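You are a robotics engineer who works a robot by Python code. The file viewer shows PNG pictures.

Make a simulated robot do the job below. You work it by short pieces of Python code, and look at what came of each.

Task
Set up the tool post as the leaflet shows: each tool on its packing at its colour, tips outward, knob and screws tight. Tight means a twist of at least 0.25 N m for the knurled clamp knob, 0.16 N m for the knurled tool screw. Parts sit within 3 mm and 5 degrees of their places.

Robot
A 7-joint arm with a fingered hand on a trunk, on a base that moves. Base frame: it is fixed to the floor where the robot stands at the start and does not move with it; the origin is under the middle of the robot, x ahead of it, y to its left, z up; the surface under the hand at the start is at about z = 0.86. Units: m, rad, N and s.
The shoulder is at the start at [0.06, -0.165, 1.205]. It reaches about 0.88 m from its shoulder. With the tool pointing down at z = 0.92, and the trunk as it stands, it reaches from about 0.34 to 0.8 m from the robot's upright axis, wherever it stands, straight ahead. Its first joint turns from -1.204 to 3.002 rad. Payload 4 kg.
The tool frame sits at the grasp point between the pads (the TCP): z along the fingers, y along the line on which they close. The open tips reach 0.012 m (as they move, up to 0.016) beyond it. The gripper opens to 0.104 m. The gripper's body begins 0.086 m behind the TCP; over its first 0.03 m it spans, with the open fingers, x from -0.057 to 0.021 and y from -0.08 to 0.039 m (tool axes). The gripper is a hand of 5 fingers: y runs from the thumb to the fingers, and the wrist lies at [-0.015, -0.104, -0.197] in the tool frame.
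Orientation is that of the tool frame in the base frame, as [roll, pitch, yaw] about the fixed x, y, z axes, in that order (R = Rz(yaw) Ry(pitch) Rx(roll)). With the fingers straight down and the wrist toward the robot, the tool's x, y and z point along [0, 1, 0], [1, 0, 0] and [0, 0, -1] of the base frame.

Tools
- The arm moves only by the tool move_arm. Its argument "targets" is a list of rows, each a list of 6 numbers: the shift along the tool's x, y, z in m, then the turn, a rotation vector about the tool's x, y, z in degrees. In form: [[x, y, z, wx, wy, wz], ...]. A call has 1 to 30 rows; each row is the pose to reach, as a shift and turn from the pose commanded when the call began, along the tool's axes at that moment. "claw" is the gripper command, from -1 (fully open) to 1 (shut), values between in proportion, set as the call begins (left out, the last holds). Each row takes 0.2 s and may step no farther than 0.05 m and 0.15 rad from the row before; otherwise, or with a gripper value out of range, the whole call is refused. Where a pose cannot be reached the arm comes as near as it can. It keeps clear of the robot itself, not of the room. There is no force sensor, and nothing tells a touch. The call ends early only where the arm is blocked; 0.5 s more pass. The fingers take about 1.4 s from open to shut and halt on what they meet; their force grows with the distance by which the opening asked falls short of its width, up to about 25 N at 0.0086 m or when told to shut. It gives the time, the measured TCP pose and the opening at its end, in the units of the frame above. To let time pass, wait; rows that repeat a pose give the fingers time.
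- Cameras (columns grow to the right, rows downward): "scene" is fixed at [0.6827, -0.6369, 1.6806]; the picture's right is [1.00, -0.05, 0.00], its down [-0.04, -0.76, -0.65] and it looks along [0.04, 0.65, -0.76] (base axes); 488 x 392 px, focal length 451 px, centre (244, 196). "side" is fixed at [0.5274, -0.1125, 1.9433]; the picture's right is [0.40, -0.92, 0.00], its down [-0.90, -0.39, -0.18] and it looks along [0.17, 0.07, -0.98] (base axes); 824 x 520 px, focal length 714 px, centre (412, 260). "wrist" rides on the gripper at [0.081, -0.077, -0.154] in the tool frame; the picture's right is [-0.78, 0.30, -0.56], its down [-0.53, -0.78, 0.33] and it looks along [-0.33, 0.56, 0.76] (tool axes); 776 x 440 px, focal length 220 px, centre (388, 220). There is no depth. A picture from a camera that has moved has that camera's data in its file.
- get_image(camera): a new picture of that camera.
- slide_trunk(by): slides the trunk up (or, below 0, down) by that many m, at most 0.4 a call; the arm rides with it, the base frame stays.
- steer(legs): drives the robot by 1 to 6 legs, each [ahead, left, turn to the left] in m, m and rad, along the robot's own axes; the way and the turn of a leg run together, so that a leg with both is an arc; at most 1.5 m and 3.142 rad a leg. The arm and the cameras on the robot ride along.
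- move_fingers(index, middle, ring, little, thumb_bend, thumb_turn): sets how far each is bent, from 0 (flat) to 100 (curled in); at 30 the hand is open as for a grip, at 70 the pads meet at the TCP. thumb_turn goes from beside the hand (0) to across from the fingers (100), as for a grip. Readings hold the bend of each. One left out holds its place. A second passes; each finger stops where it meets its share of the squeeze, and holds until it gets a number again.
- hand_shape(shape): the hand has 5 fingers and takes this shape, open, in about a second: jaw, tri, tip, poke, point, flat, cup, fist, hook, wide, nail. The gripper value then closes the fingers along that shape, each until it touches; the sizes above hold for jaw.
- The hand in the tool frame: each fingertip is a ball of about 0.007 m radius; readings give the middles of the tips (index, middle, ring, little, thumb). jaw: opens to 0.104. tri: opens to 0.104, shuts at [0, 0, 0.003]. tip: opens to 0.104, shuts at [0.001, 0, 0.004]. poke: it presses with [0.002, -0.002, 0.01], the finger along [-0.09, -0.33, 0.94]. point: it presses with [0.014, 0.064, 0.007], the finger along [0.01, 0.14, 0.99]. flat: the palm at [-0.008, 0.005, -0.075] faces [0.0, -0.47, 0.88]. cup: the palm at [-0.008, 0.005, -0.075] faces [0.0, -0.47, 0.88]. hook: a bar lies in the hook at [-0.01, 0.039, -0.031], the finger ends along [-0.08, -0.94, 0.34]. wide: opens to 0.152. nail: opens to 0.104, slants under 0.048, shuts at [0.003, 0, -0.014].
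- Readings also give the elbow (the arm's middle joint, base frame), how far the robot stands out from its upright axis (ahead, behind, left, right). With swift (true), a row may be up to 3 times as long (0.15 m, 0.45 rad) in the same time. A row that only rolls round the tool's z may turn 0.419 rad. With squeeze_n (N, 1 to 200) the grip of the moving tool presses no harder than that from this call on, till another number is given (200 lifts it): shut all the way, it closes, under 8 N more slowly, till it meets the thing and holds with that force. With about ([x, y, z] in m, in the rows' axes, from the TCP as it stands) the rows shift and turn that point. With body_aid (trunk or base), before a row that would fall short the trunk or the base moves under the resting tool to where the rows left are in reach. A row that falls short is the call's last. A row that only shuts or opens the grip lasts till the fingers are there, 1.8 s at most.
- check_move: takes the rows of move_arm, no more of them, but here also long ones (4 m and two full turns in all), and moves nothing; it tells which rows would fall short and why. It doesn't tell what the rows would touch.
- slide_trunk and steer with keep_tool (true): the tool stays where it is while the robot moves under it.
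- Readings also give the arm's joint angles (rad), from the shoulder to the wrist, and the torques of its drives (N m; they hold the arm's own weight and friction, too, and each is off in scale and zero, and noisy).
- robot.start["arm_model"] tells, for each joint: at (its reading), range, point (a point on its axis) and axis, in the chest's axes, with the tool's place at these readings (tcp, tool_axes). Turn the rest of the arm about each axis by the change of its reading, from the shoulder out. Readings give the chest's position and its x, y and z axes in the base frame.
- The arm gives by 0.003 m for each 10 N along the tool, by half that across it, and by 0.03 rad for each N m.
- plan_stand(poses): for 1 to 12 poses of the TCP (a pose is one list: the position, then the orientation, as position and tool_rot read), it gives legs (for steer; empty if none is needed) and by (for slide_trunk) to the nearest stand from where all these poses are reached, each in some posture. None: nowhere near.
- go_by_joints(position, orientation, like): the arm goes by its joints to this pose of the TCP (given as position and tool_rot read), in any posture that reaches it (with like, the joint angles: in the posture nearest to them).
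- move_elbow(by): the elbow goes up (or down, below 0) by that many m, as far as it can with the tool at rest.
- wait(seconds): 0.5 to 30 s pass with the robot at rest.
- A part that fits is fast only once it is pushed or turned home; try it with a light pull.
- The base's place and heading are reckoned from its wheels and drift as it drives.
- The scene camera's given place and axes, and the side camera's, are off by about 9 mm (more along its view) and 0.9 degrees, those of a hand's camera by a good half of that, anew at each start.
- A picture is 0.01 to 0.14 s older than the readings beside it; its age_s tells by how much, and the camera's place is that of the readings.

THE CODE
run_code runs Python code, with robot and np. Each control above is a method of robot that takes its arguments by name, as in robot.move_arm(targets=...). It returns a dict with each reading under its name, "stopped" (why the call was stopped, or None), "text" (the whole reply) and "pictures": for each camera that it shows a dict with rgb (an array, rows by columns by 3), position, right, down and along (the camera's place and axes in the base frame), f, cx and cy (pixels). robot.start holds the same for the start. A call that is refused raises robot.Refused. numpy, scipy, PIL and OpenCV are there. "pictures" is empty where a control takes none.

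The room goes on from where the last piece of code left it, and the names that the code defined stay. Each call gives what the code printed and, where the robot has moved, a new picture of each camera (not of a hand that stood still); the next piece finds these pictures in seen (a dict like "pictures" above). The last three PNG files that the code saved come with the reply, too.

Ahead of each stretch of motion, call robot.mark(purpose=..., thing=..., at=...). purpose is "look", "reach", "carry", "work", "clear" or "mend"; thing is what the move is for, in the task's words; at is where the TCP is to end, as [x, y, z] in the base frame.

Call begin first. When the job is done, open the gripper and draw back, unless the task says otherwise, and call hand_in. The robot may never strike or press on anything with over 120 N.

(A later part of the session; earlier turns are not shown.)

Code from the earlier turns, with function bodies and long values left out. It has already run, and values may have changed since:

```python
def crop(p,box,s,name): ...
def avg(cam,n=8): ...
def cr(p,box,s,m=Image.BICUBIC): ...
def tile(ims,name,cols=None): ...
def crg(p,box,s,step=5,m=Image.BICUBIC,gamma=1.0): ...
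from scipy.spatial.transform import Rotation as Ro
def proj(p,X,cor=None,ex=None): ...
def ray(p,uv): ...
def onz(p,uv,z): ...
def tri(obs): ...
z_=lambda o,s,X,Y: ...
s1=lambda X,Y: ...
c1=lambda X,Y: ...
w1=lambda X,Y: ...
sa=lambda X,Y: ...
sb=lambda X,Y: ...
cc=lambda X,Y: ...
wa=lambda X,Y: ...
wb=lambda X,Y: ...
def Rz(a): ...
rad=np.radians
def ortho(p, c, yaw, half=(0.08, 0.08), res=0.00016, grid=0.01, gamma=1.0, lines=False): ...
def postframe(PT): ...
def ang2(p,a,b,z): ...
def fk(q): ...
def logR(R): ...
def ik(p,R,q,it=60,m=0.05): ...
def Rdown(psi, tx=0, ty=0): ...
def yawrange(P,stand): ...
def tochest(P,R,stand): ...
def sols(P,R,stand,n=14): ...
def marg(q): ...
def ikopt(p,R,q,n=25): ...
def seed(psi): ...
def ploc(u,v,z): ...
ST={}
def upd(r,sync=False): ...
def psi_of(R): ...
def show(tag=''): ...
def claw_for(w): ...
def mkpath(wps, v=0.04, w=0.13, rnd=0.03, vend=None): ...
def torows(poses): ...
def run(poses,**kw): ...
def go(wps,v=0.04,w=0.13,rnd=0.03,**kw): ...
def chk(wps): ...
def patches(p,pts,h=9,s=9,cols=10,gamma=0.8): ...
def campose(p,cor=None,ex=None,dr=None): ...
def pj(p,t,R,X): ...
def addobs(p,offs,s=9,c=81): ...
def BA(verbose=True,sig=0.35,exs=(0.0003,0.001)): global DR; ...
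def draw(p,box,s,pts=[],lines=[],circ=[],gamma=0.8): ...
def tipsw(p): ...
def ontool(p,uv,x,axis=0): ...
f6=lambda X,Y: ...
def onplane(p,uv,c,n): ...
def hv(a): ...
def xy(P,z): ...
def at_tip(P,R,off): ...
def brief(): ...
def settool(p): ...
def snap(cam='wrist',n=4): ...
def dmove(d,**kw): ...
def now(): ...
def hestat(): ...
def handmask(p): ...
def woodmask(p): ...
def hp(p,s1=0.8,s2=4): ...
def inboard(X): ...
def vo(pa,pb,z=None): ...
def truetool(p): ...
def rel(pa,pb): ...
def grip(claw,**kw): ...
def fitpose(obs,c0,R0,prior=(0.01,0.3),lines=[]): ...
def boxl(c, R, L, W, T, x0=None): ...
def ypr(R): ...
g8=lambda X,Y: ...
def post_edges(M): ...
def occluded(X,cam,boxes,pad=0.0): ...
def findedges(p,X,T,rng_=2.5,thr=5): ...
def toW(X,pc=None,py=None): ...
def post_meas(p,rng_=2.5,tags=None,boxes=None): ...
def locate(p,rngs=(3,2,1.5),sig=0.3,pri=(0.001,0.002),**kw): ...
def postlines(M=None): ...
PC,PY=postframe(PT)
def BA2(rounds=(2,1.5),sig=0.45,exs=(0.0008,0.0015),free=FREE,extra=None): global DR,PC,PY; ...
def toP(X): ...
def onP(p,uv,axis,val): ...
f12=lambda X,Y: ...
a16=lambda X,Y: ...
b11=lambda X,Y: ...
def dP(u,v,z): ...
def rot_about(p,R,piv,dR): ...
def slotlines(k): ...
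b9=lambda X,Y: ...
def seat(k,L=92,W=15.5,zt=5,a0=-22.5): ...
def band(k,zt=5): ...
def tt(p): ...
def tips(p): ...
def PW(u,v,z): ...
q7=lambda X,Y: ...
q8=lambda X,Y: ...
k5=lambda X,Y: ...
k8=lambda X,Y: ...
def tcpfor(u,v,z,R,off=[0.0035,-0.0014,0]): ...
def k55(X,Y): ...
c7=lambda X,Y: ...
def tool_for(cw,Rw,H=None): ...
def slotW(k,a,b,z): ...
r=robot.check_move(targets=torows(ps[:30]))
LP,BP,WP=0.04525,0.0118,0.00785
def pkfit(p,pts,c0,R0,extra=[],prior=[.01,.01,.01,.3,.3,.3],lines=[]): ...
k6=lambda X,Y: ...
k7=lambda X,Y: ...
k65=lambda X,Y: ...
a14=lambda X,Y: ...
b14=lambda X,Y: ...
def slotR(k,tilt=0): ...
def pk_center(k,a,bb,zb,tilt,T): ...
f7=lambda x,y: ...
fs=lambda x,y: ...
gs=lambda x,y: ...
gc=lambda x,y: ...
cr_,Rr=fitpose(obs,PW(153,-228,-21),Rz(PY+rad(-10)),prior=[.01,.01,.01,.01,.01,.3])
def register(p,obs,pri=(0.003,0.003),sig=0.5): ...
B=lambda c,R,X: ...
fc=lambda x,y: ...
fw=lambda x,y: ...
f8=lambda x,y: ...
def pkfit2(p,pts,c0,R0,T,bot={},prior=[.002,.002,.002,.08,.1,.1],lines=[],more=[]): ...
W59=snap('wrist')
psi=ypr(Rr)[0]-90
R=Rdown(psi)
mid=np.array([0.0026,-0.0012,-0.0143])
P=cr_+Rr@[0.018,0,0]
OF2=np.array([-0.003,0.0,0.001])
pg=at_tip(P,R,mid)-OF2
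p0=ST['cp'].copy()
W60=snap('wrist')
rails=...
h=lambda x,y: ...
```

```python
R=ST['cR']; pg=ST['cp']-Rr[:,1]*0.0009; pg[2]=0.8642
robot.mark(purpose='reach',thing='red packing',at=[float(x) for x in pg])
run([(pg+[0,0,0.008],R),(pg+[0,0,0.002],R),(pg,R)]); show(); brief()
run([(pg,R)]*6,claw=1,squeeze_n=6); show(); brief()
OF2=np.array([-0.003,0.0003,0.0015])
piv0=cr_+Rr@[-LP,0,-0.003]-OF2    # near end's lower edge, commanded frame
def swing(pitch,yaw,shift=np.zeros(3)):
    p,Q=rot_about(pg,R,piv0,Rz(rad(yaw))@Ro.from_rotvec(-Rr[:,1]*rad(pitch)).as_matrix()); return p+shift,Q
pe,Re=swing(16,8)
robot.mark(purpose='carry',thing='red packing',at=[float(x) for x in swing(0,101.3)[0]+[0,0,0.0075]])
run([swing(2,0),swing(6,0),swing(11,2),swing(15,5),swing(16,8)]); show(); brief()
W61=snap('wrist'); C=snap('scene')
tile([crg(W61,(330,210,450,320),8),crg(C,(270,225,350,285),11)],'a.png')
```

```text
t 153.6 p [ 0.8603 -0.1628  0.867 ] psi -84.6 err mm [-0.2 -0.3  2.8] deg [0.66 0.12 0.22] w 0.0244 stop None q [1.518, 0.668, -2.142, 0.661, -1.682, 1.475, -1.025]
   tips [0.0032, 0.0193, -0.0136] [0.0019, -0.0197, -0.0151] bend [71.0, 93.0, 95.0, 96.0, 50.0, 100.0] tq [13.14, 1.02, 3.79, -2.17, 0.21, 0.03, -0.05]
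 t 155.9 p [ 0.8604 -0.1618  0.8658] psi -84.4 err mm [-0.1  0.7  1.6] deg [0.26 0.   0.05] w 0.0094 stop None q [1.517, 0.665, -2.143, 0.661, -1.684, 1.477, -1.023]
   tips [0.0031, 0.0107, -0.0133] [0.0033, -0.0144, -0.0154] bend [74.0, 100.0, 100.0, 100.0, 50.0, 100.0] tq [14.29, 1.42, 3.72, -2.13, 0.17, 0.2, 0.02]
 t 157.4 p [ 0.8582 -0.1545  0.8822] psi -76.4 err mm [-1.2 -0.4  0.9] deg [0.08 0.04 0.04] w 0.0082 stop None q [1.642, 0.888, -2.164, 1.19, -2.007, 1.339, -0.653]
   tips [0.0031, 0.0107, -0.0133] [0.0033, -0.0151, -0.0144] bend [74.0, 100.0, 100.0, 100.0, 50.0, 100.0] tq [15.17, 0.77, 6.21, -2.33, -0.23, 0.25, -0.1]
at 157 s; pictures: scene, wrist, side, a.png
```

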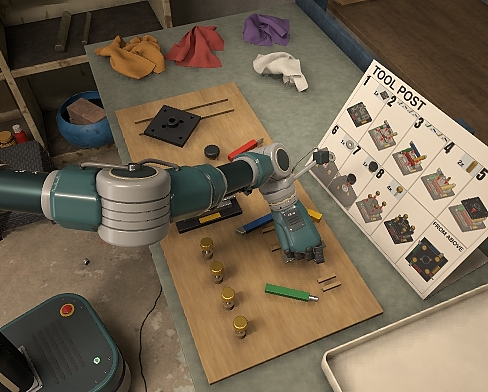

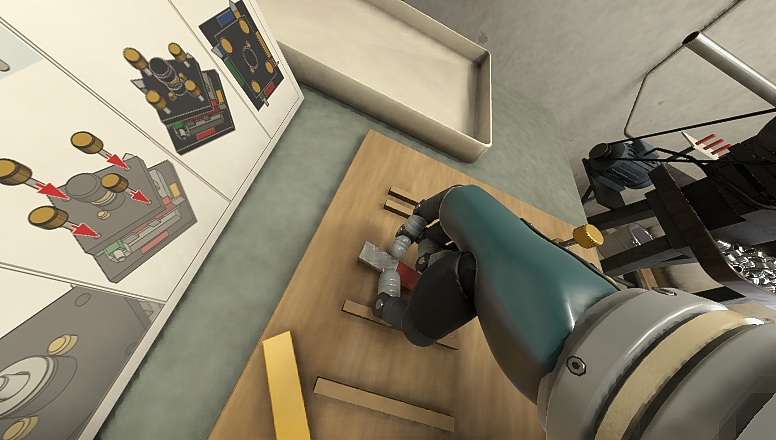

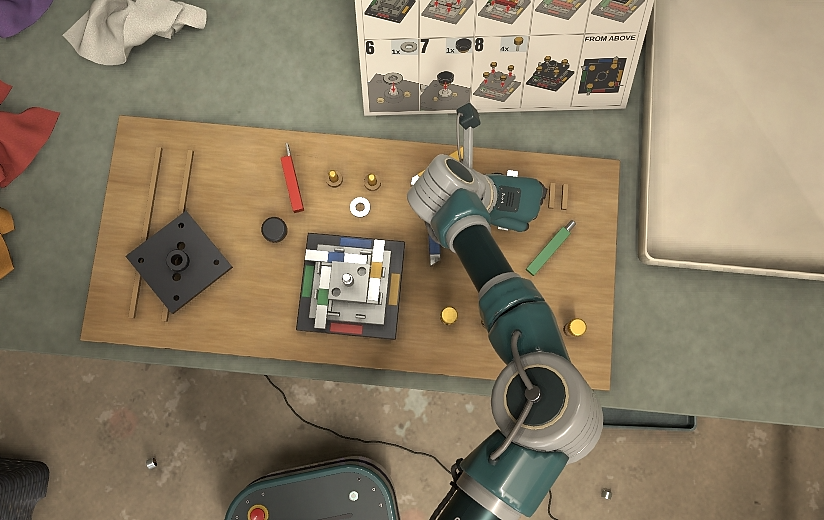

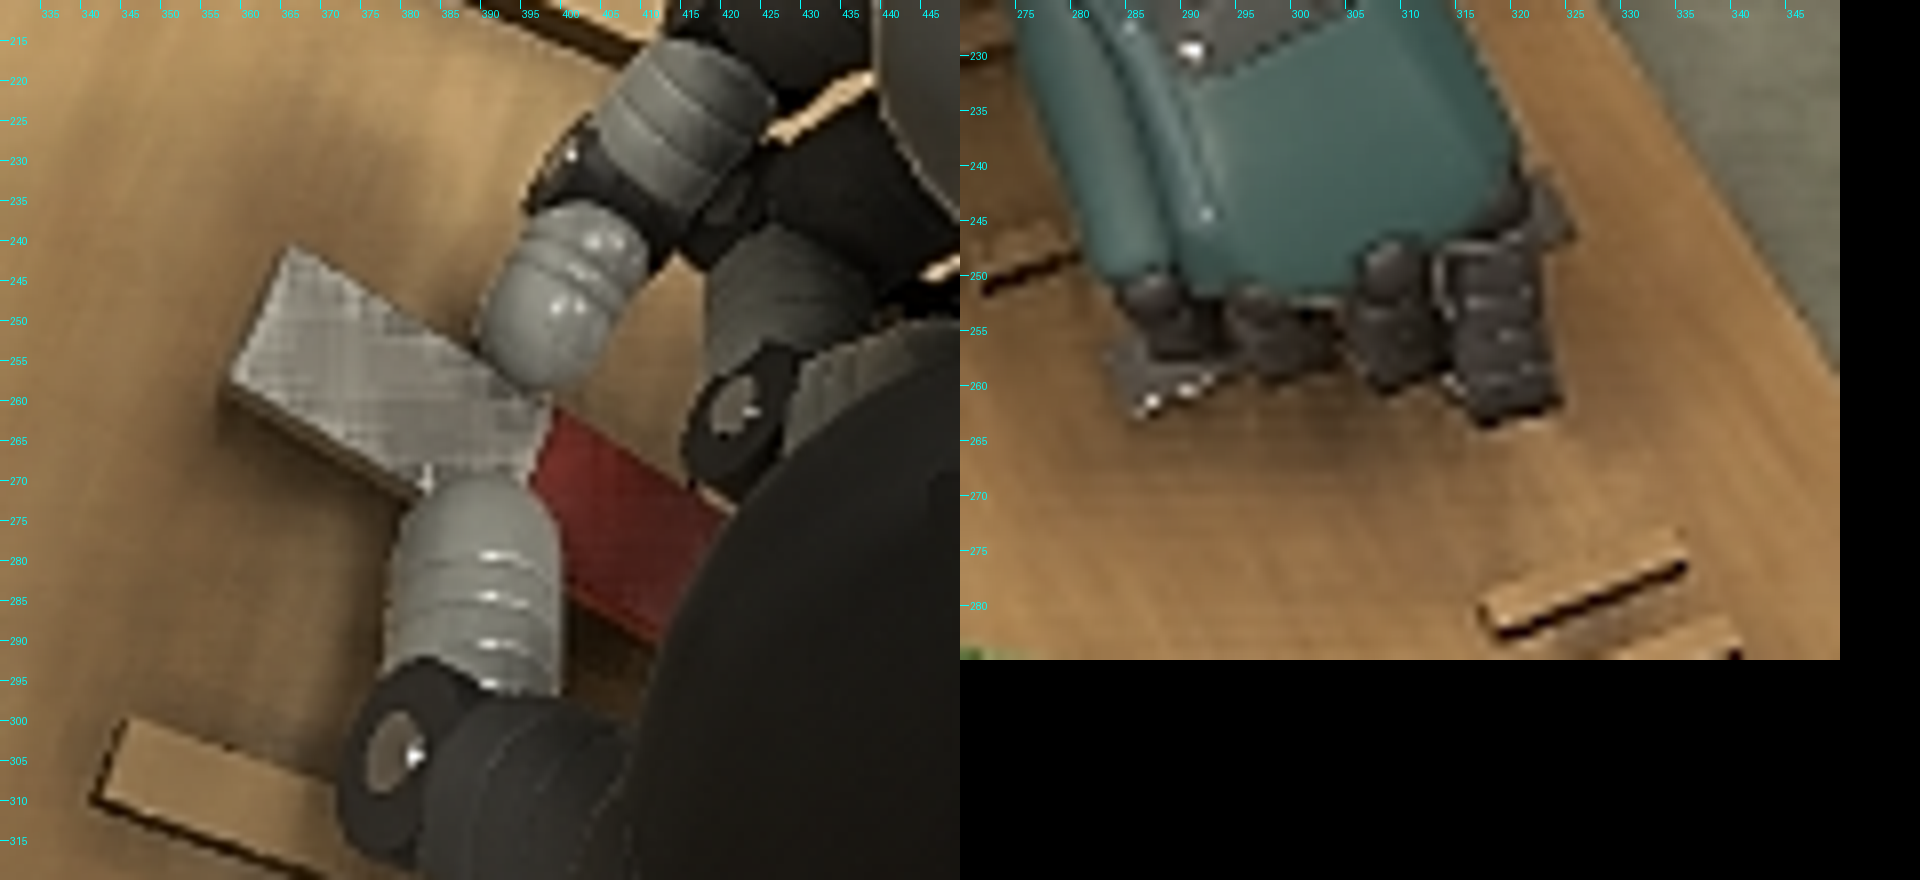

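```python
def ikchk(poses,q=None):
    r=ST['r']; Rc=np.array(r['chest axes']).T; pc=np.array(r['chest position']); q=np.array(r['joint angles']) if q is None else q; out=[]
    for p,Q in poses:
        q,ok=ikopt(Rc.T@(p-pc),Rc.T@Q,q,n=2); out.append((ok,round(marg(q),2)))
    print('ik',out[::max(1,len(out)//8)],out[-1],np.round(q,2)); return all(o[0] for o in out)
print([k for k in ST['r'] if k not in('text','pictures')])
sh=dP(3.6,-3.4,0)
ps=[swing(16.5,y,sh*(y-8)/93.3) for y in np.r_[12,np.arange(19,98,7.2)]]+[swing(15,101.3,sh),swing(11.8,101.3,sh)]
pe,Re=ps[-1]; edge=PW(112,-192.5,-17)-OF2; ax=dP(1000,0,0)
pf=lambda a:rot_about(pe,Re,edge,Ro.from_rotvec(-ax*rad(a)).as_matrix())
print(pf(11.8)[0],pf(11.8)[1][:,2],toP(pf(11.8)[0]+OF2))
ikchk(ps+[pf(11.8)])
```

```text
['stopped', 't', 'position', 'tool_rot', 'width', 'shape', 'bend', 'fingertips', 'joint angles', 'joint torques', 'elbow', "joints allow a turn about the tool's z of", 'trunk travel left (down, up)', 'robot x, y, heading', 'stands out', 'chest position', 'chest axes']
[ 0.7886 -0.1109  0.8712] [-0.0001 -0.     -1.    ] [ 113.7614 -166.1966  -25.3897]
ik [(True, np.float64(0.58)), (True, np.float64(0.63)), (True, np.float64(0.59)), (True, np.float64(0.56)), (True, np.float64(0.53)), (True, np.float64(0.52)), (True, np.float64(0.51)), (True, np.float64(0.52)), (True, np.float64(0.55)), (True, np.float64(0.61)), (True, np.float64(0.7)), (True, np.float64(0.84)), (True, np.float64(0.53)), (True, np.float64(0.61)), (True, np.float64(0.68))] (True, np.float64(0.68)) [ 1.29  1.28 -1.63  1.58 -2.18  0.76 -2.24]
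at 157 s; pictures: none, as the robot has not moved
```

```python
up=np.array([0,0,0.002])
ps2=ps[:-1]+[(ps[-1][0]+up*0.5,ps[-1][1])]+[(pf(a)[0]+up,pf(a)[1]) for a in (5,9.5,11.8)]
run(ps2); show(); brief()
W62=snap('wrist'); C=snap('scene'); S=snap('side')
tile([draw(W62,(300,190,460,330),7,lines=rails),crg(C,(235,195,315,275),11)],'a.png')
```

```text
Traceback (most recent call last):
  File "code115", line 3, in <module>
    run(ps2); show(); brief()
    ~~~^^^^^
  File "code14", line 38, in run
    r=robot.move_arm(targets=torows(ch),**kw)
Refused: row 13 steps farther than a row can; nothing moved
at 157 s; pictures: scene, wrist, side
```

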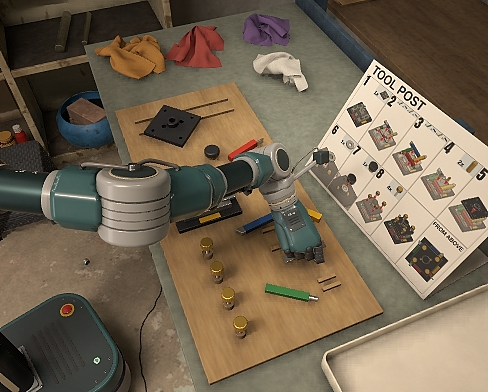

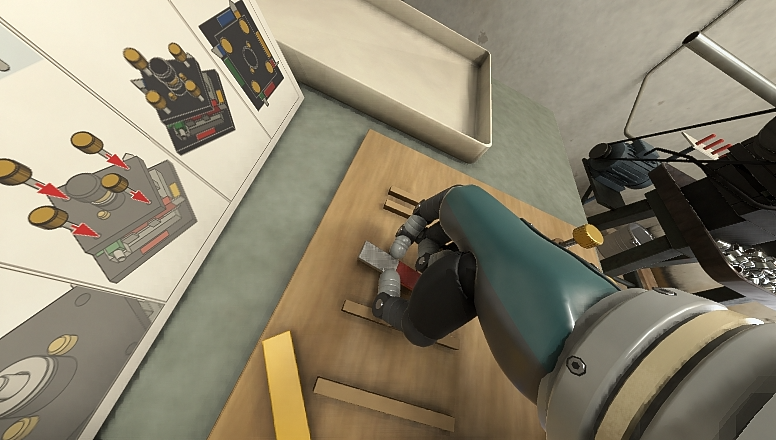

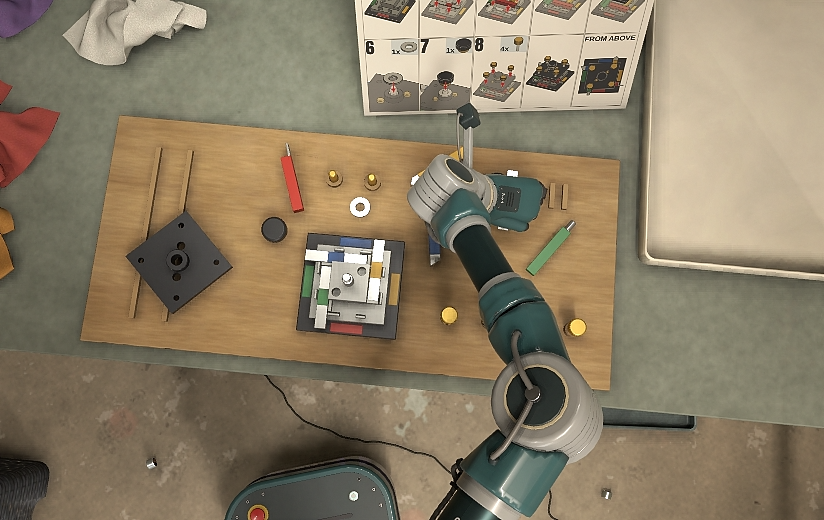

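```python
ps=[swing(16.5,y,sh*(y-8)/93.3) for y in np.r_[12,np.linspace(19,96.5,12)]]+[swing(15,101.3,sh),swing(11.8,101.3,sh)]
ps2=ps[:-1]+[(ps[-1][0]+up*0.5,ps[-1][1])]+[(pf(a)[0]+up,pf(a)[1]) for a in (5,9.5,11.8)]
run(ps2); show(); brief()
W62=snap('wrist'); C=snap('scene'); S=snap('side')
tile([draw(W62,(300,190,460,330),7,lines=rails),crg(C,(235,195,315,275),11)],'a.png')
```

```text
t 161.5 p [ 0.7887 -0.1117  0.8762] psi 16.7 err mm [ 0.1 -0.8  3. ] deg [-0.27  0.06  0.18] w 0.0092 stop None q [1.749, 1.243, -2.201, 1.614, -2.161, 0.656, -2.091]
   tips [0.0031, 0.0107, -0.0133] [0.0008, -0.0167, -0.0141] bend [74.0, 100.0, 100.0, 100.0, 50.0, 100.0] tq [9.34, -1.34, 6.73, -1.05, 0.12, -0.23, 0.02]
at 162 s; pictures: scene, wrist, side
```

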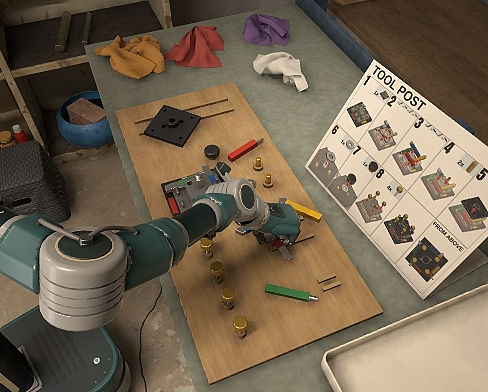

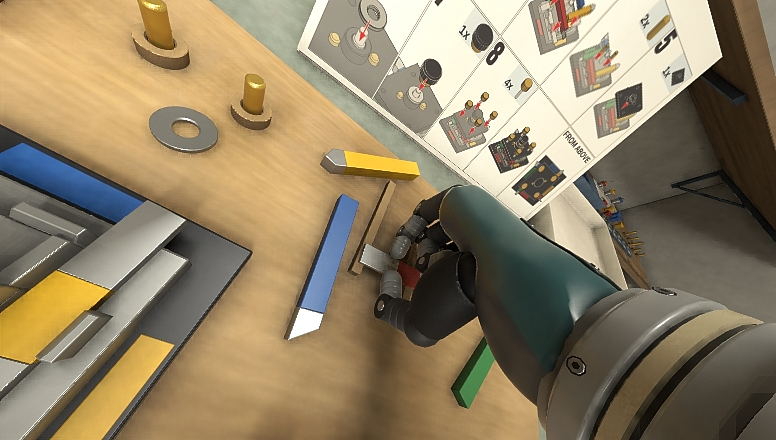

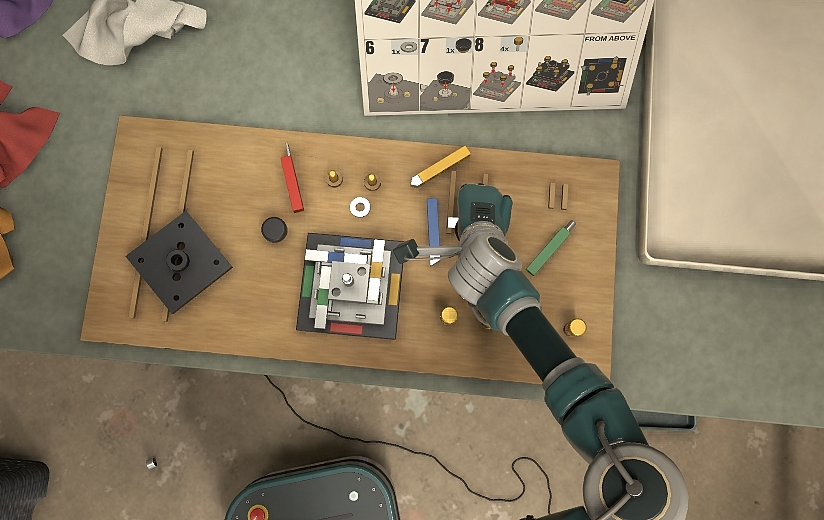

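```python
locate(W62,pri=(0.002,0.002)); tp,tR=tt(W62); print(np.round(toP(tips(W62))[[0,4]],1))
tile([draw(W62,(330,170,450,310),8,lines=rails),crg(C,(255,215,315,275),14)],'b.png')
```

```text
locate n 75 med 0.13 ex [-2.9  0.6  1.7 -0.1  0.1 -1.2]
true [ 0.7873 -0.1097  0.8722] psi 16.87 true-cmd mm [-1.3  1.2 -1. ] deg [-0.3  -0.11  0.05]
[[ 126.3 -162.7  -12.5]
 [  98.9 -165.   -11.9]]
at 162 s; pictures: b.png
```

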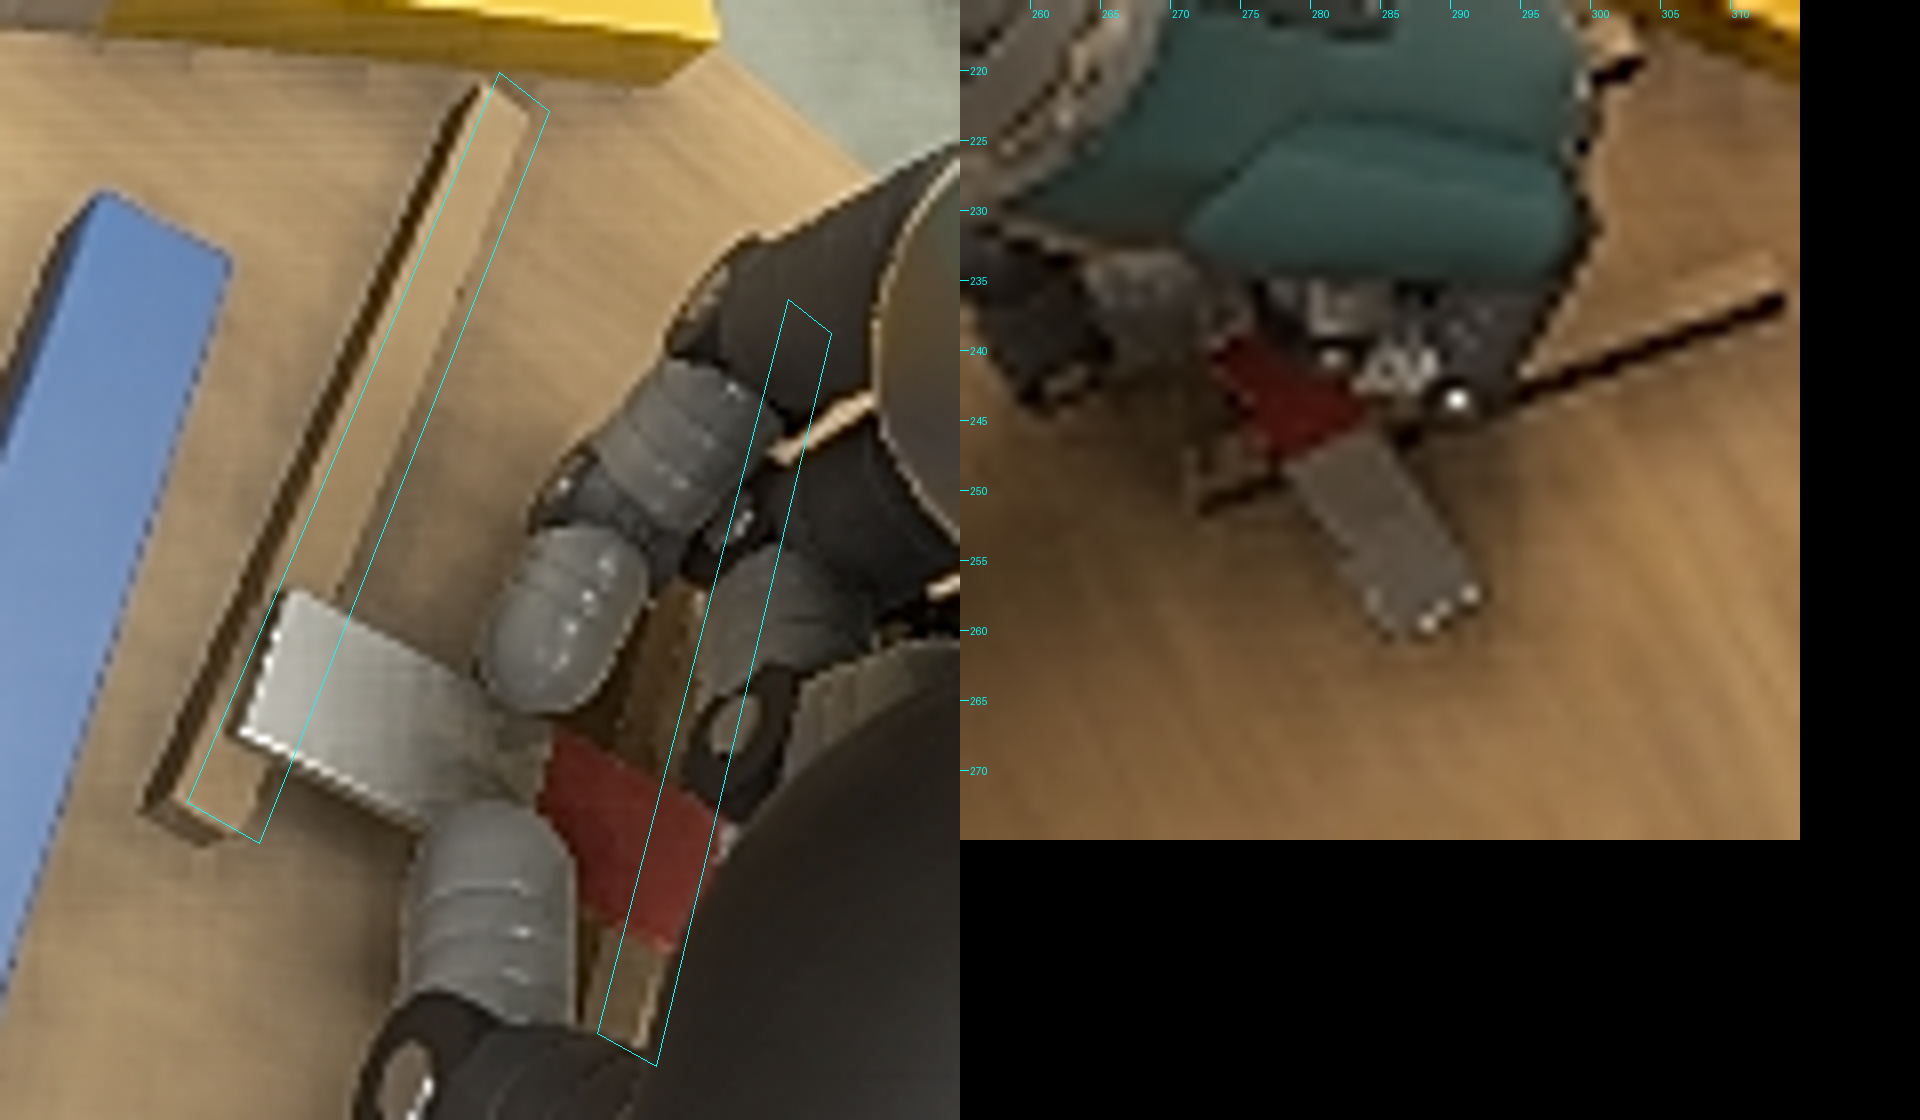

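```python
h=lambda x,y:(330+x/8,170+y/8)
register(W62,[(PW(193,-135,-17),h(484,84)),(PW(193,-143,-17),h(531,118)),(PW(94.5,-135,-17),h(174,795)),(PW(94.5,-143,-17),h(243,832)),(PW(94.5,-192.5,-17),h(645,1048))],pri=(0.002,0.002))
tp,tR=tt(W62)
cr2,Rr2=pkfit2(W62,{'bL':h(293,587),'bR':h(239,733),'1L':h(556,729),'2R':h(672,953)},PW(112.5,-181.5,-14),Rz(PY-np.pi/2),0.003,prior=[.003,.003,.0005,.005,.005,.1],more=[(C,'tL',(255+(1484-960)/14,215+590/14)),(C,'tR',(255+(1385-960)/14,215+637/14))])
print(np.round(toP(tips(W62))[[0,4]],1))
```

```text
reg res [ 0.  -0.6  0.3 -0.1  0.3 -0.1  0.4  0.2 -1.   0.5] ex [-1.   0.6 -2.3  0.4 -0.2  1. ]
true [ 0.7857 -0.1101  0.8763] psi 16.79 true-cmd mm [-2.9  0.8  3. ] deg [-0.36 -0.02  0.12]
  res [-0.6 -0.2 -0.2 -0.4 -0.9 -0.1  1.9  0.5 -0.2  0.7  0.2  0.2] sd mm [0.3 0.2 0.4] deg [0.3 0.3 0.3]
  centre [ 112.4 -181.7  -14.3] ypr [-69.62   0.27   0.17] butt [ 109.6 -136.5  -14.1] buttbot [ 109.6 -136.5  -17.1] tail [ 115.1 -226.9  -14.5] | tool: centre [-15.9  -1.6  -7.6] axis [-0.998  0.063  0.005]
  tips in bar frame [[-18.2, 13.4, 5.6], [-17.7, -14.1, 6.4]]
[[ 124.6 -162.7   -8.5]
 [  97.2 -164.9   -7.9]]
at 162 s; pictures: none, as the robot has not moved
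```

```python
OF2=np.array([-0.003,0.0008,0.0008])
psi=ypr(Rr2)[0]+90; R=Rdown(psi)
P=cr2+Rr2@[0.0185,0,0.003]
pg=at_tip(P,R,np.array([0.0026,-0.0016,-0.0143]))-OF2; print(pg,psi,toP(P))
robot.mark(purpose='reach',thing='red packing',at=[float(x) for x in pg])
p0,R0=ST['cp'].copy(),ST['cR'].copy()
Rm=Rdown(psi-1.7)
run([(p0+[0,0,0.0015],R0),(p0+[0,0,0.002],R0),(p0+[0,0,0.008],R0),((p0+pg)/2+[0,0,0.009],Rm),(pg+[0,0,0.008],R),(pg+[0,0,0.003],R),(pg,R)],claw=claw_for(0.024)); show(); brief()
W63=snap('wrist')
tile([draw(W63,(310,160,450,310),7,lines=rails+boxl(cr2,Rr2,2*LP,2*WP,0.003)[:1])],'a.png')
```

```text
[ 0.8006 -0.1459  0.8717] 20.379999999999995 [ 113.4812 -200.1685  -11.3776]
 t 163.4 p [ 0.8002 -0.1459  0.8718] psi 20.3 err mm [-0.4 -0.   0.1] deg [-0.03 -0.    0.09] w 0.0244 stop None q [1.752, 1.299, -2.206, 1.545, -2.011, 0.571, -2.344]
   tips [0.0016, 0.0205, -0.013] [0.0019, -0.0197, -0.0153] bend [71.0, 93.0, 95.0, 97.0, 50.0, 100.0] tq [10.03, -1.32, 8.76, -0.7, 0.06, -0.58, 0.09]
at 163 s; pictures: scene, wrist, side, a.png
```

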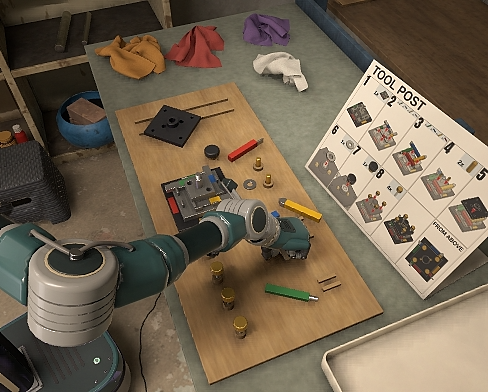

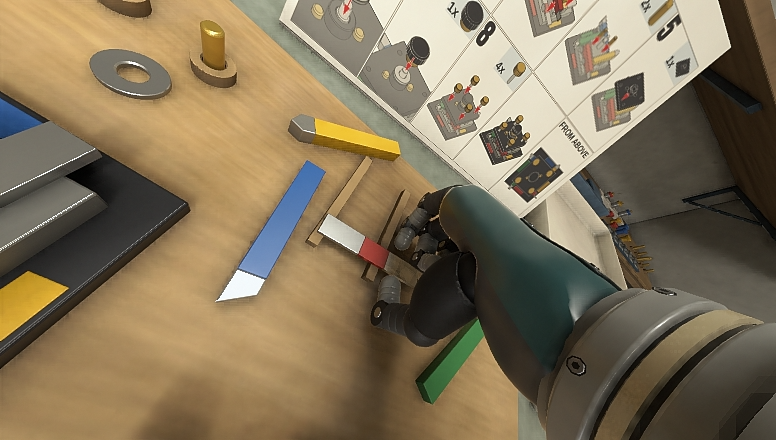

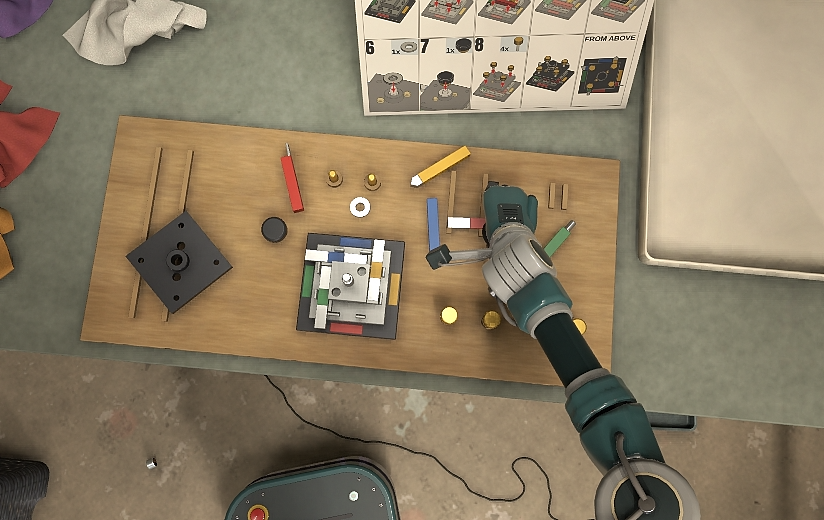

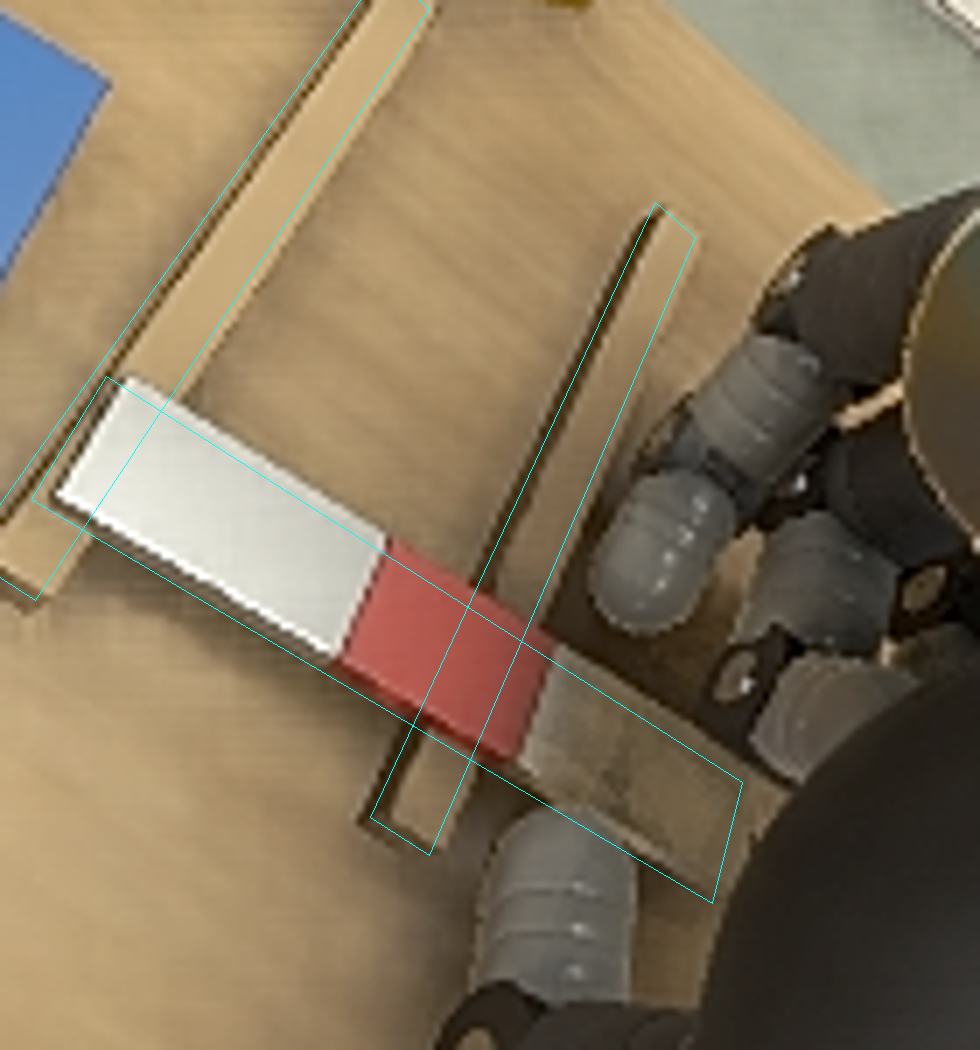

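```python
h=lambda x,y:(310+x/7,160+y/7)
tile([crg(W63,(295,140,385,260),8),crg(W63,(355,230,430,300),13,gamma=0.6)],'a.png')
register(W63,[(PW(193,-184.5,-17),h(662,206)),(PW(193,-192.5,-17),h(703,238)),(PW(94.5,-184.5,-17),h(384,815)),(PW(94.5,-192.5,-17),h(445,852)),(PW(94.5,-143,-17),h(52,598))],pri=(0.002,0.001))
tp,tR=tt(W63)
cr3,Rr3=pkfit2(W63,{'bL':h(129,376),'bR':h(54,494),'1L':h(389,537),'1R':h(334,657),'2L':h(559,644),'2R':h(517,760)},cr2,Rr2,0.003,prior=[.003,.003,.003,.005,.005,.1])
```

```text
reg res [ 0.2 -0.3  0.1  0.1  0.  -0.1 -0.4  0.1  0.1  0.1] ex [-1.3  0.  -1.2  0.1  0.   0.1]
true [ 0.7987 -0.1455  0.8734] psi 20.38 true-cmd mm [-1.9  0.3  1.8] deg [-0.11 -0.14  0.  ]
  res [-0.2 -0.5  0.3  0.2  0.2 -0.   0.6  0.5 -0.5 -0.5 -0.4  0.4] sd mm [0.4 0.2 0.7] deg [0.3 0.3 0.3]
  centre [ 112.7 -181.8  -12.3] ypr [-69.03   0.08   0.17] butt [ 109.4 -136.6  -12.3] buttbot [ 109.5 -136.6  -15.3] tail [ 115.9 -226.9  -12.4] | tool: centre [ 21.8  -2.1 -12.4] axis [-1.     0.01   0.004]
  tips in bar frame [[20.4, 22.4, 0.7], [19.7, -17.8, 3.0]]
at 163 s; pictures: a.png
```

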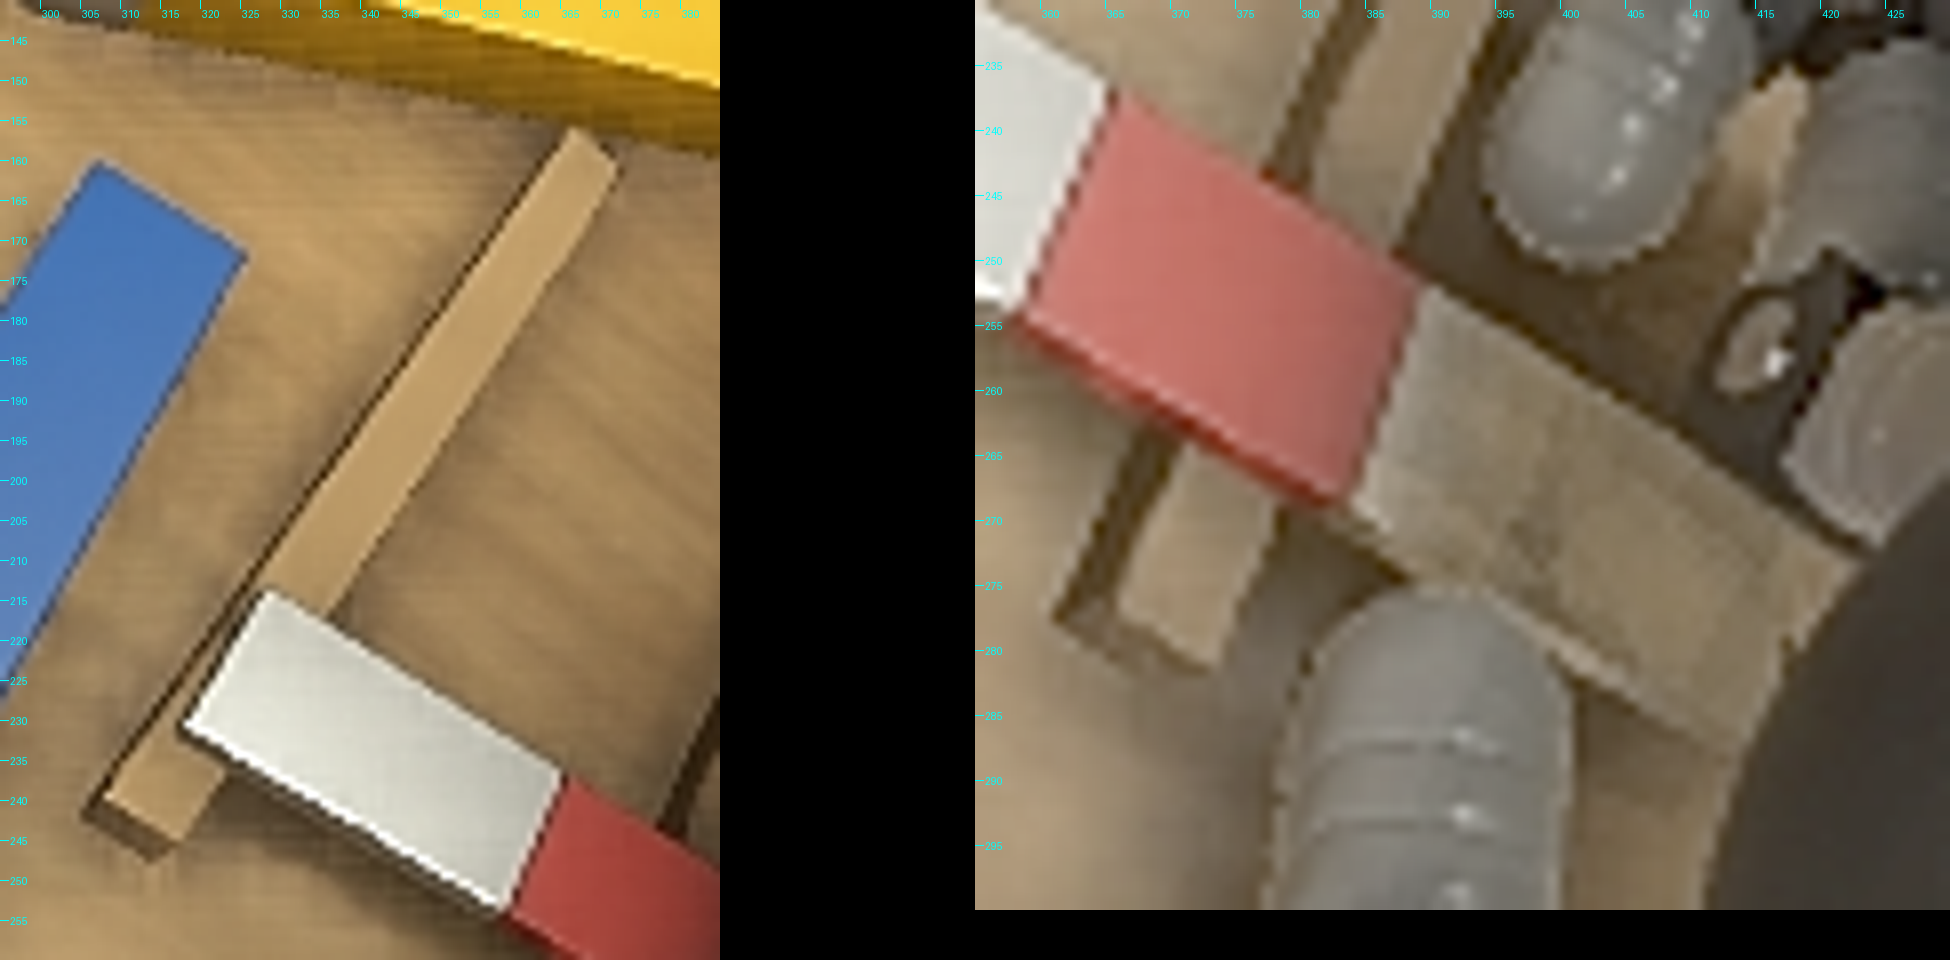

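```python
pg,R=ST['cp'].copy(),ST['cR'].copy()
run([(pg,R)]*5,claw=1,squeeze_n=15); show(); brief()
robot.mark(purpose='carry',thing='red packing',at=[float(x) for x in pg+[0,0,0.012]])
run([(pg+[0,0,z],R) for z in (0.002,0.006,0.010,0.012)]); show(); brief()
W64=snap('wrist'); W64['ex']=W63['ex'].copy()
tile([draw(W64,(300,190,460,320),8)],'a.png')
```

```text
t 165.3 p [ 0.801  -0.1461  0.8741] psi 20.3 err mm [ 0.4 -0.2  2.4] deg [-0.03 -0.    0.09] w 0.0106 stop None q [1.754, 1.299, -2.206, 1.545, -2.009, 0.571, -2.346]
   tips [0.0041, 0.0116, -0.0128] [0.0034, -0.0145, -0.0151] bend [74.0, 98.0, 99.0, 100.0, 50.0, 100.0] tq [9.24, -1.17, 7.05, -0.73, 0.13, -0.65, 0.03]
 t 166.6 p [ 0.7999 -0.1456  0.8845] psi 20.3 err mm [-0.7  0.3  0.8] deg [0.03 0.   0.09] w 0.0085 stop None q [1.775, 1.311, -2.196, 1.559, -1.993, 0.602, -2.368]
   tips [0.0079, 0.011, -0.013] [0.0015, -0.0138, -0.0151] bend [74.0, 100.0, 100.0, 100.0, 50.0, 100.0] tq [10.47, -1.73, 8.76, -1.15, 0.16, -0.62, 0.09]
at 167 s; pictures: scene, wrist, side, a.png
```

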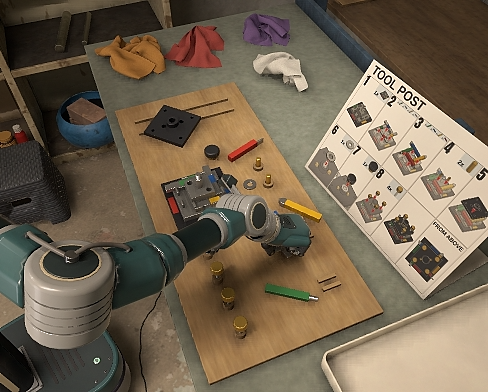

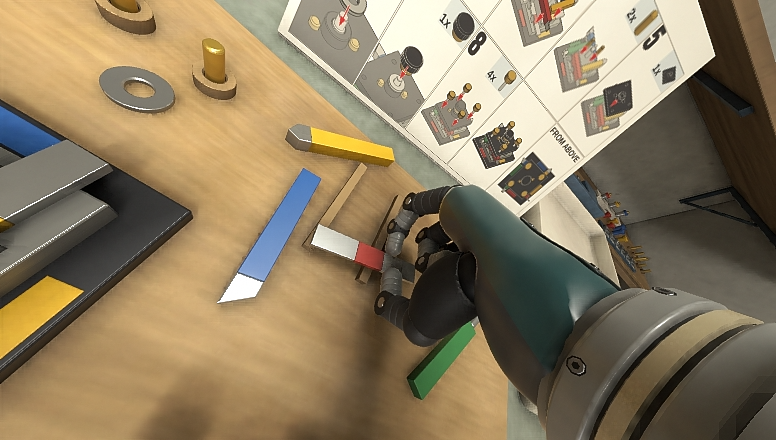

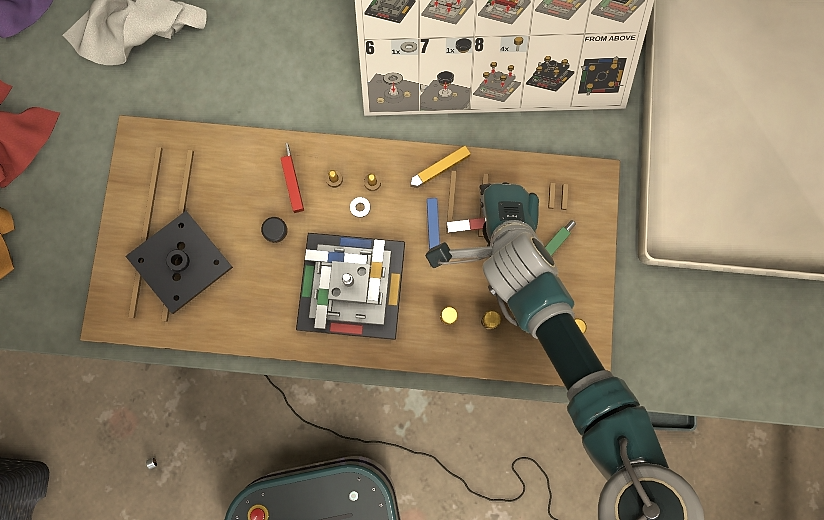

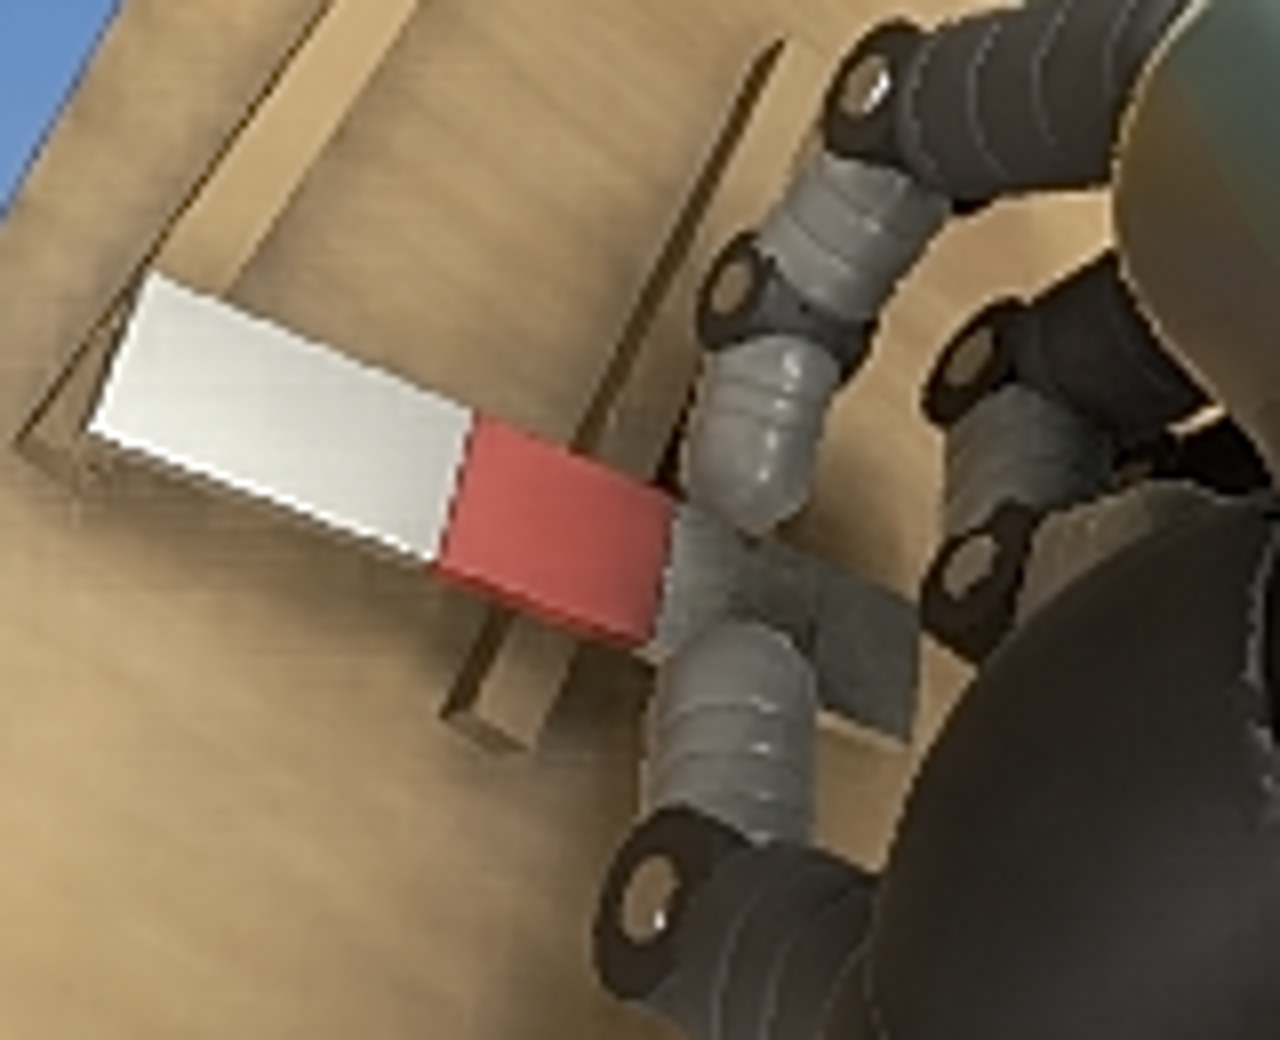

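```python
pk={k:f8(*v) for k,v in {'bL':(152,270),'bR':(88,430),'1L':(477,410),'1R':(438,562),'2L':(679,499),'2R':(656,642),'tL':(921,606),'tR':(912,738)}.items()}
cr4,Rr4=pkfit2(W64,pk,cr3+[0,0,0.010],Rz(rad(10))@Rr3,0.003,prior=[.003,.003,.003,.1,.1,.2])
W65=snap('wrist',8); print(np.abs(W65['rgb'].astype(float)-W64['rgb'])[200:300,300:430].mean())
r=robot.get_image(camera='side'); print(r['t'],r.get('fingertips'),r.get('width'))
tile([draw(W64,(300,190,460,320),5),draw(W65,(300,190,460,320),5,lines=[])],'a.png')
```

```text
res [-0.3  0.   0.4 -0.1  0.   0.1  0.4  0.1 -0.3 -0.4 -0.5  0.2  0.3 -0.5  0.   0.6] sd mm [0.5 0.2 0.9] deg [1.4 0.8 0.3]
  centre [ 109.3 -181.3   -5.2] ypr [-60.44   0.53  -2.9 ] butt [  99.3 -137.2   -4.7] buttbot [  99.2 -137.2   -7.7] tail [ 119.2 -225.5   -5.6] | tool: centre [22.8 -4.8 -9.7] axis [-0.987  0.162  0.011]
  tips in bar frame [[17.2, 13.0, 4.2], [19.5, -12.6, 5.0]]
2.498846153846154
Traceback (most recent call last):
  File "code122", line 4, in <module>
    r=robot.get_image(camera='side'); print(r['t'],r.get('fingertips'),r.get('width'))
                                            ~^^^^^
KeyError: 't'
at 167 s; pictures: none, as the robot has not moved
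```

```python
upd(robot.wait(seconds=1.0)); brief()
W65=snap('wrist'); W65['ex']=W63['ex'].copy()
tile([draw(W64,(300,200,440,310),6),draw(W65,(300,200,440,310),6)],'a.png')
```

```text
tips [0.0032, 0.0107, -0.0129] [0.0036, -0.0144, -0.0153] bend [74.0, 100.0, 100.0, 100.0, 50.0, 100.0] tq [9.29, -1.78, 8.37, -0.54, 0.19, -0.59, 0.07]
at 168 s; pictures: scene, wrist, side, a.png
```

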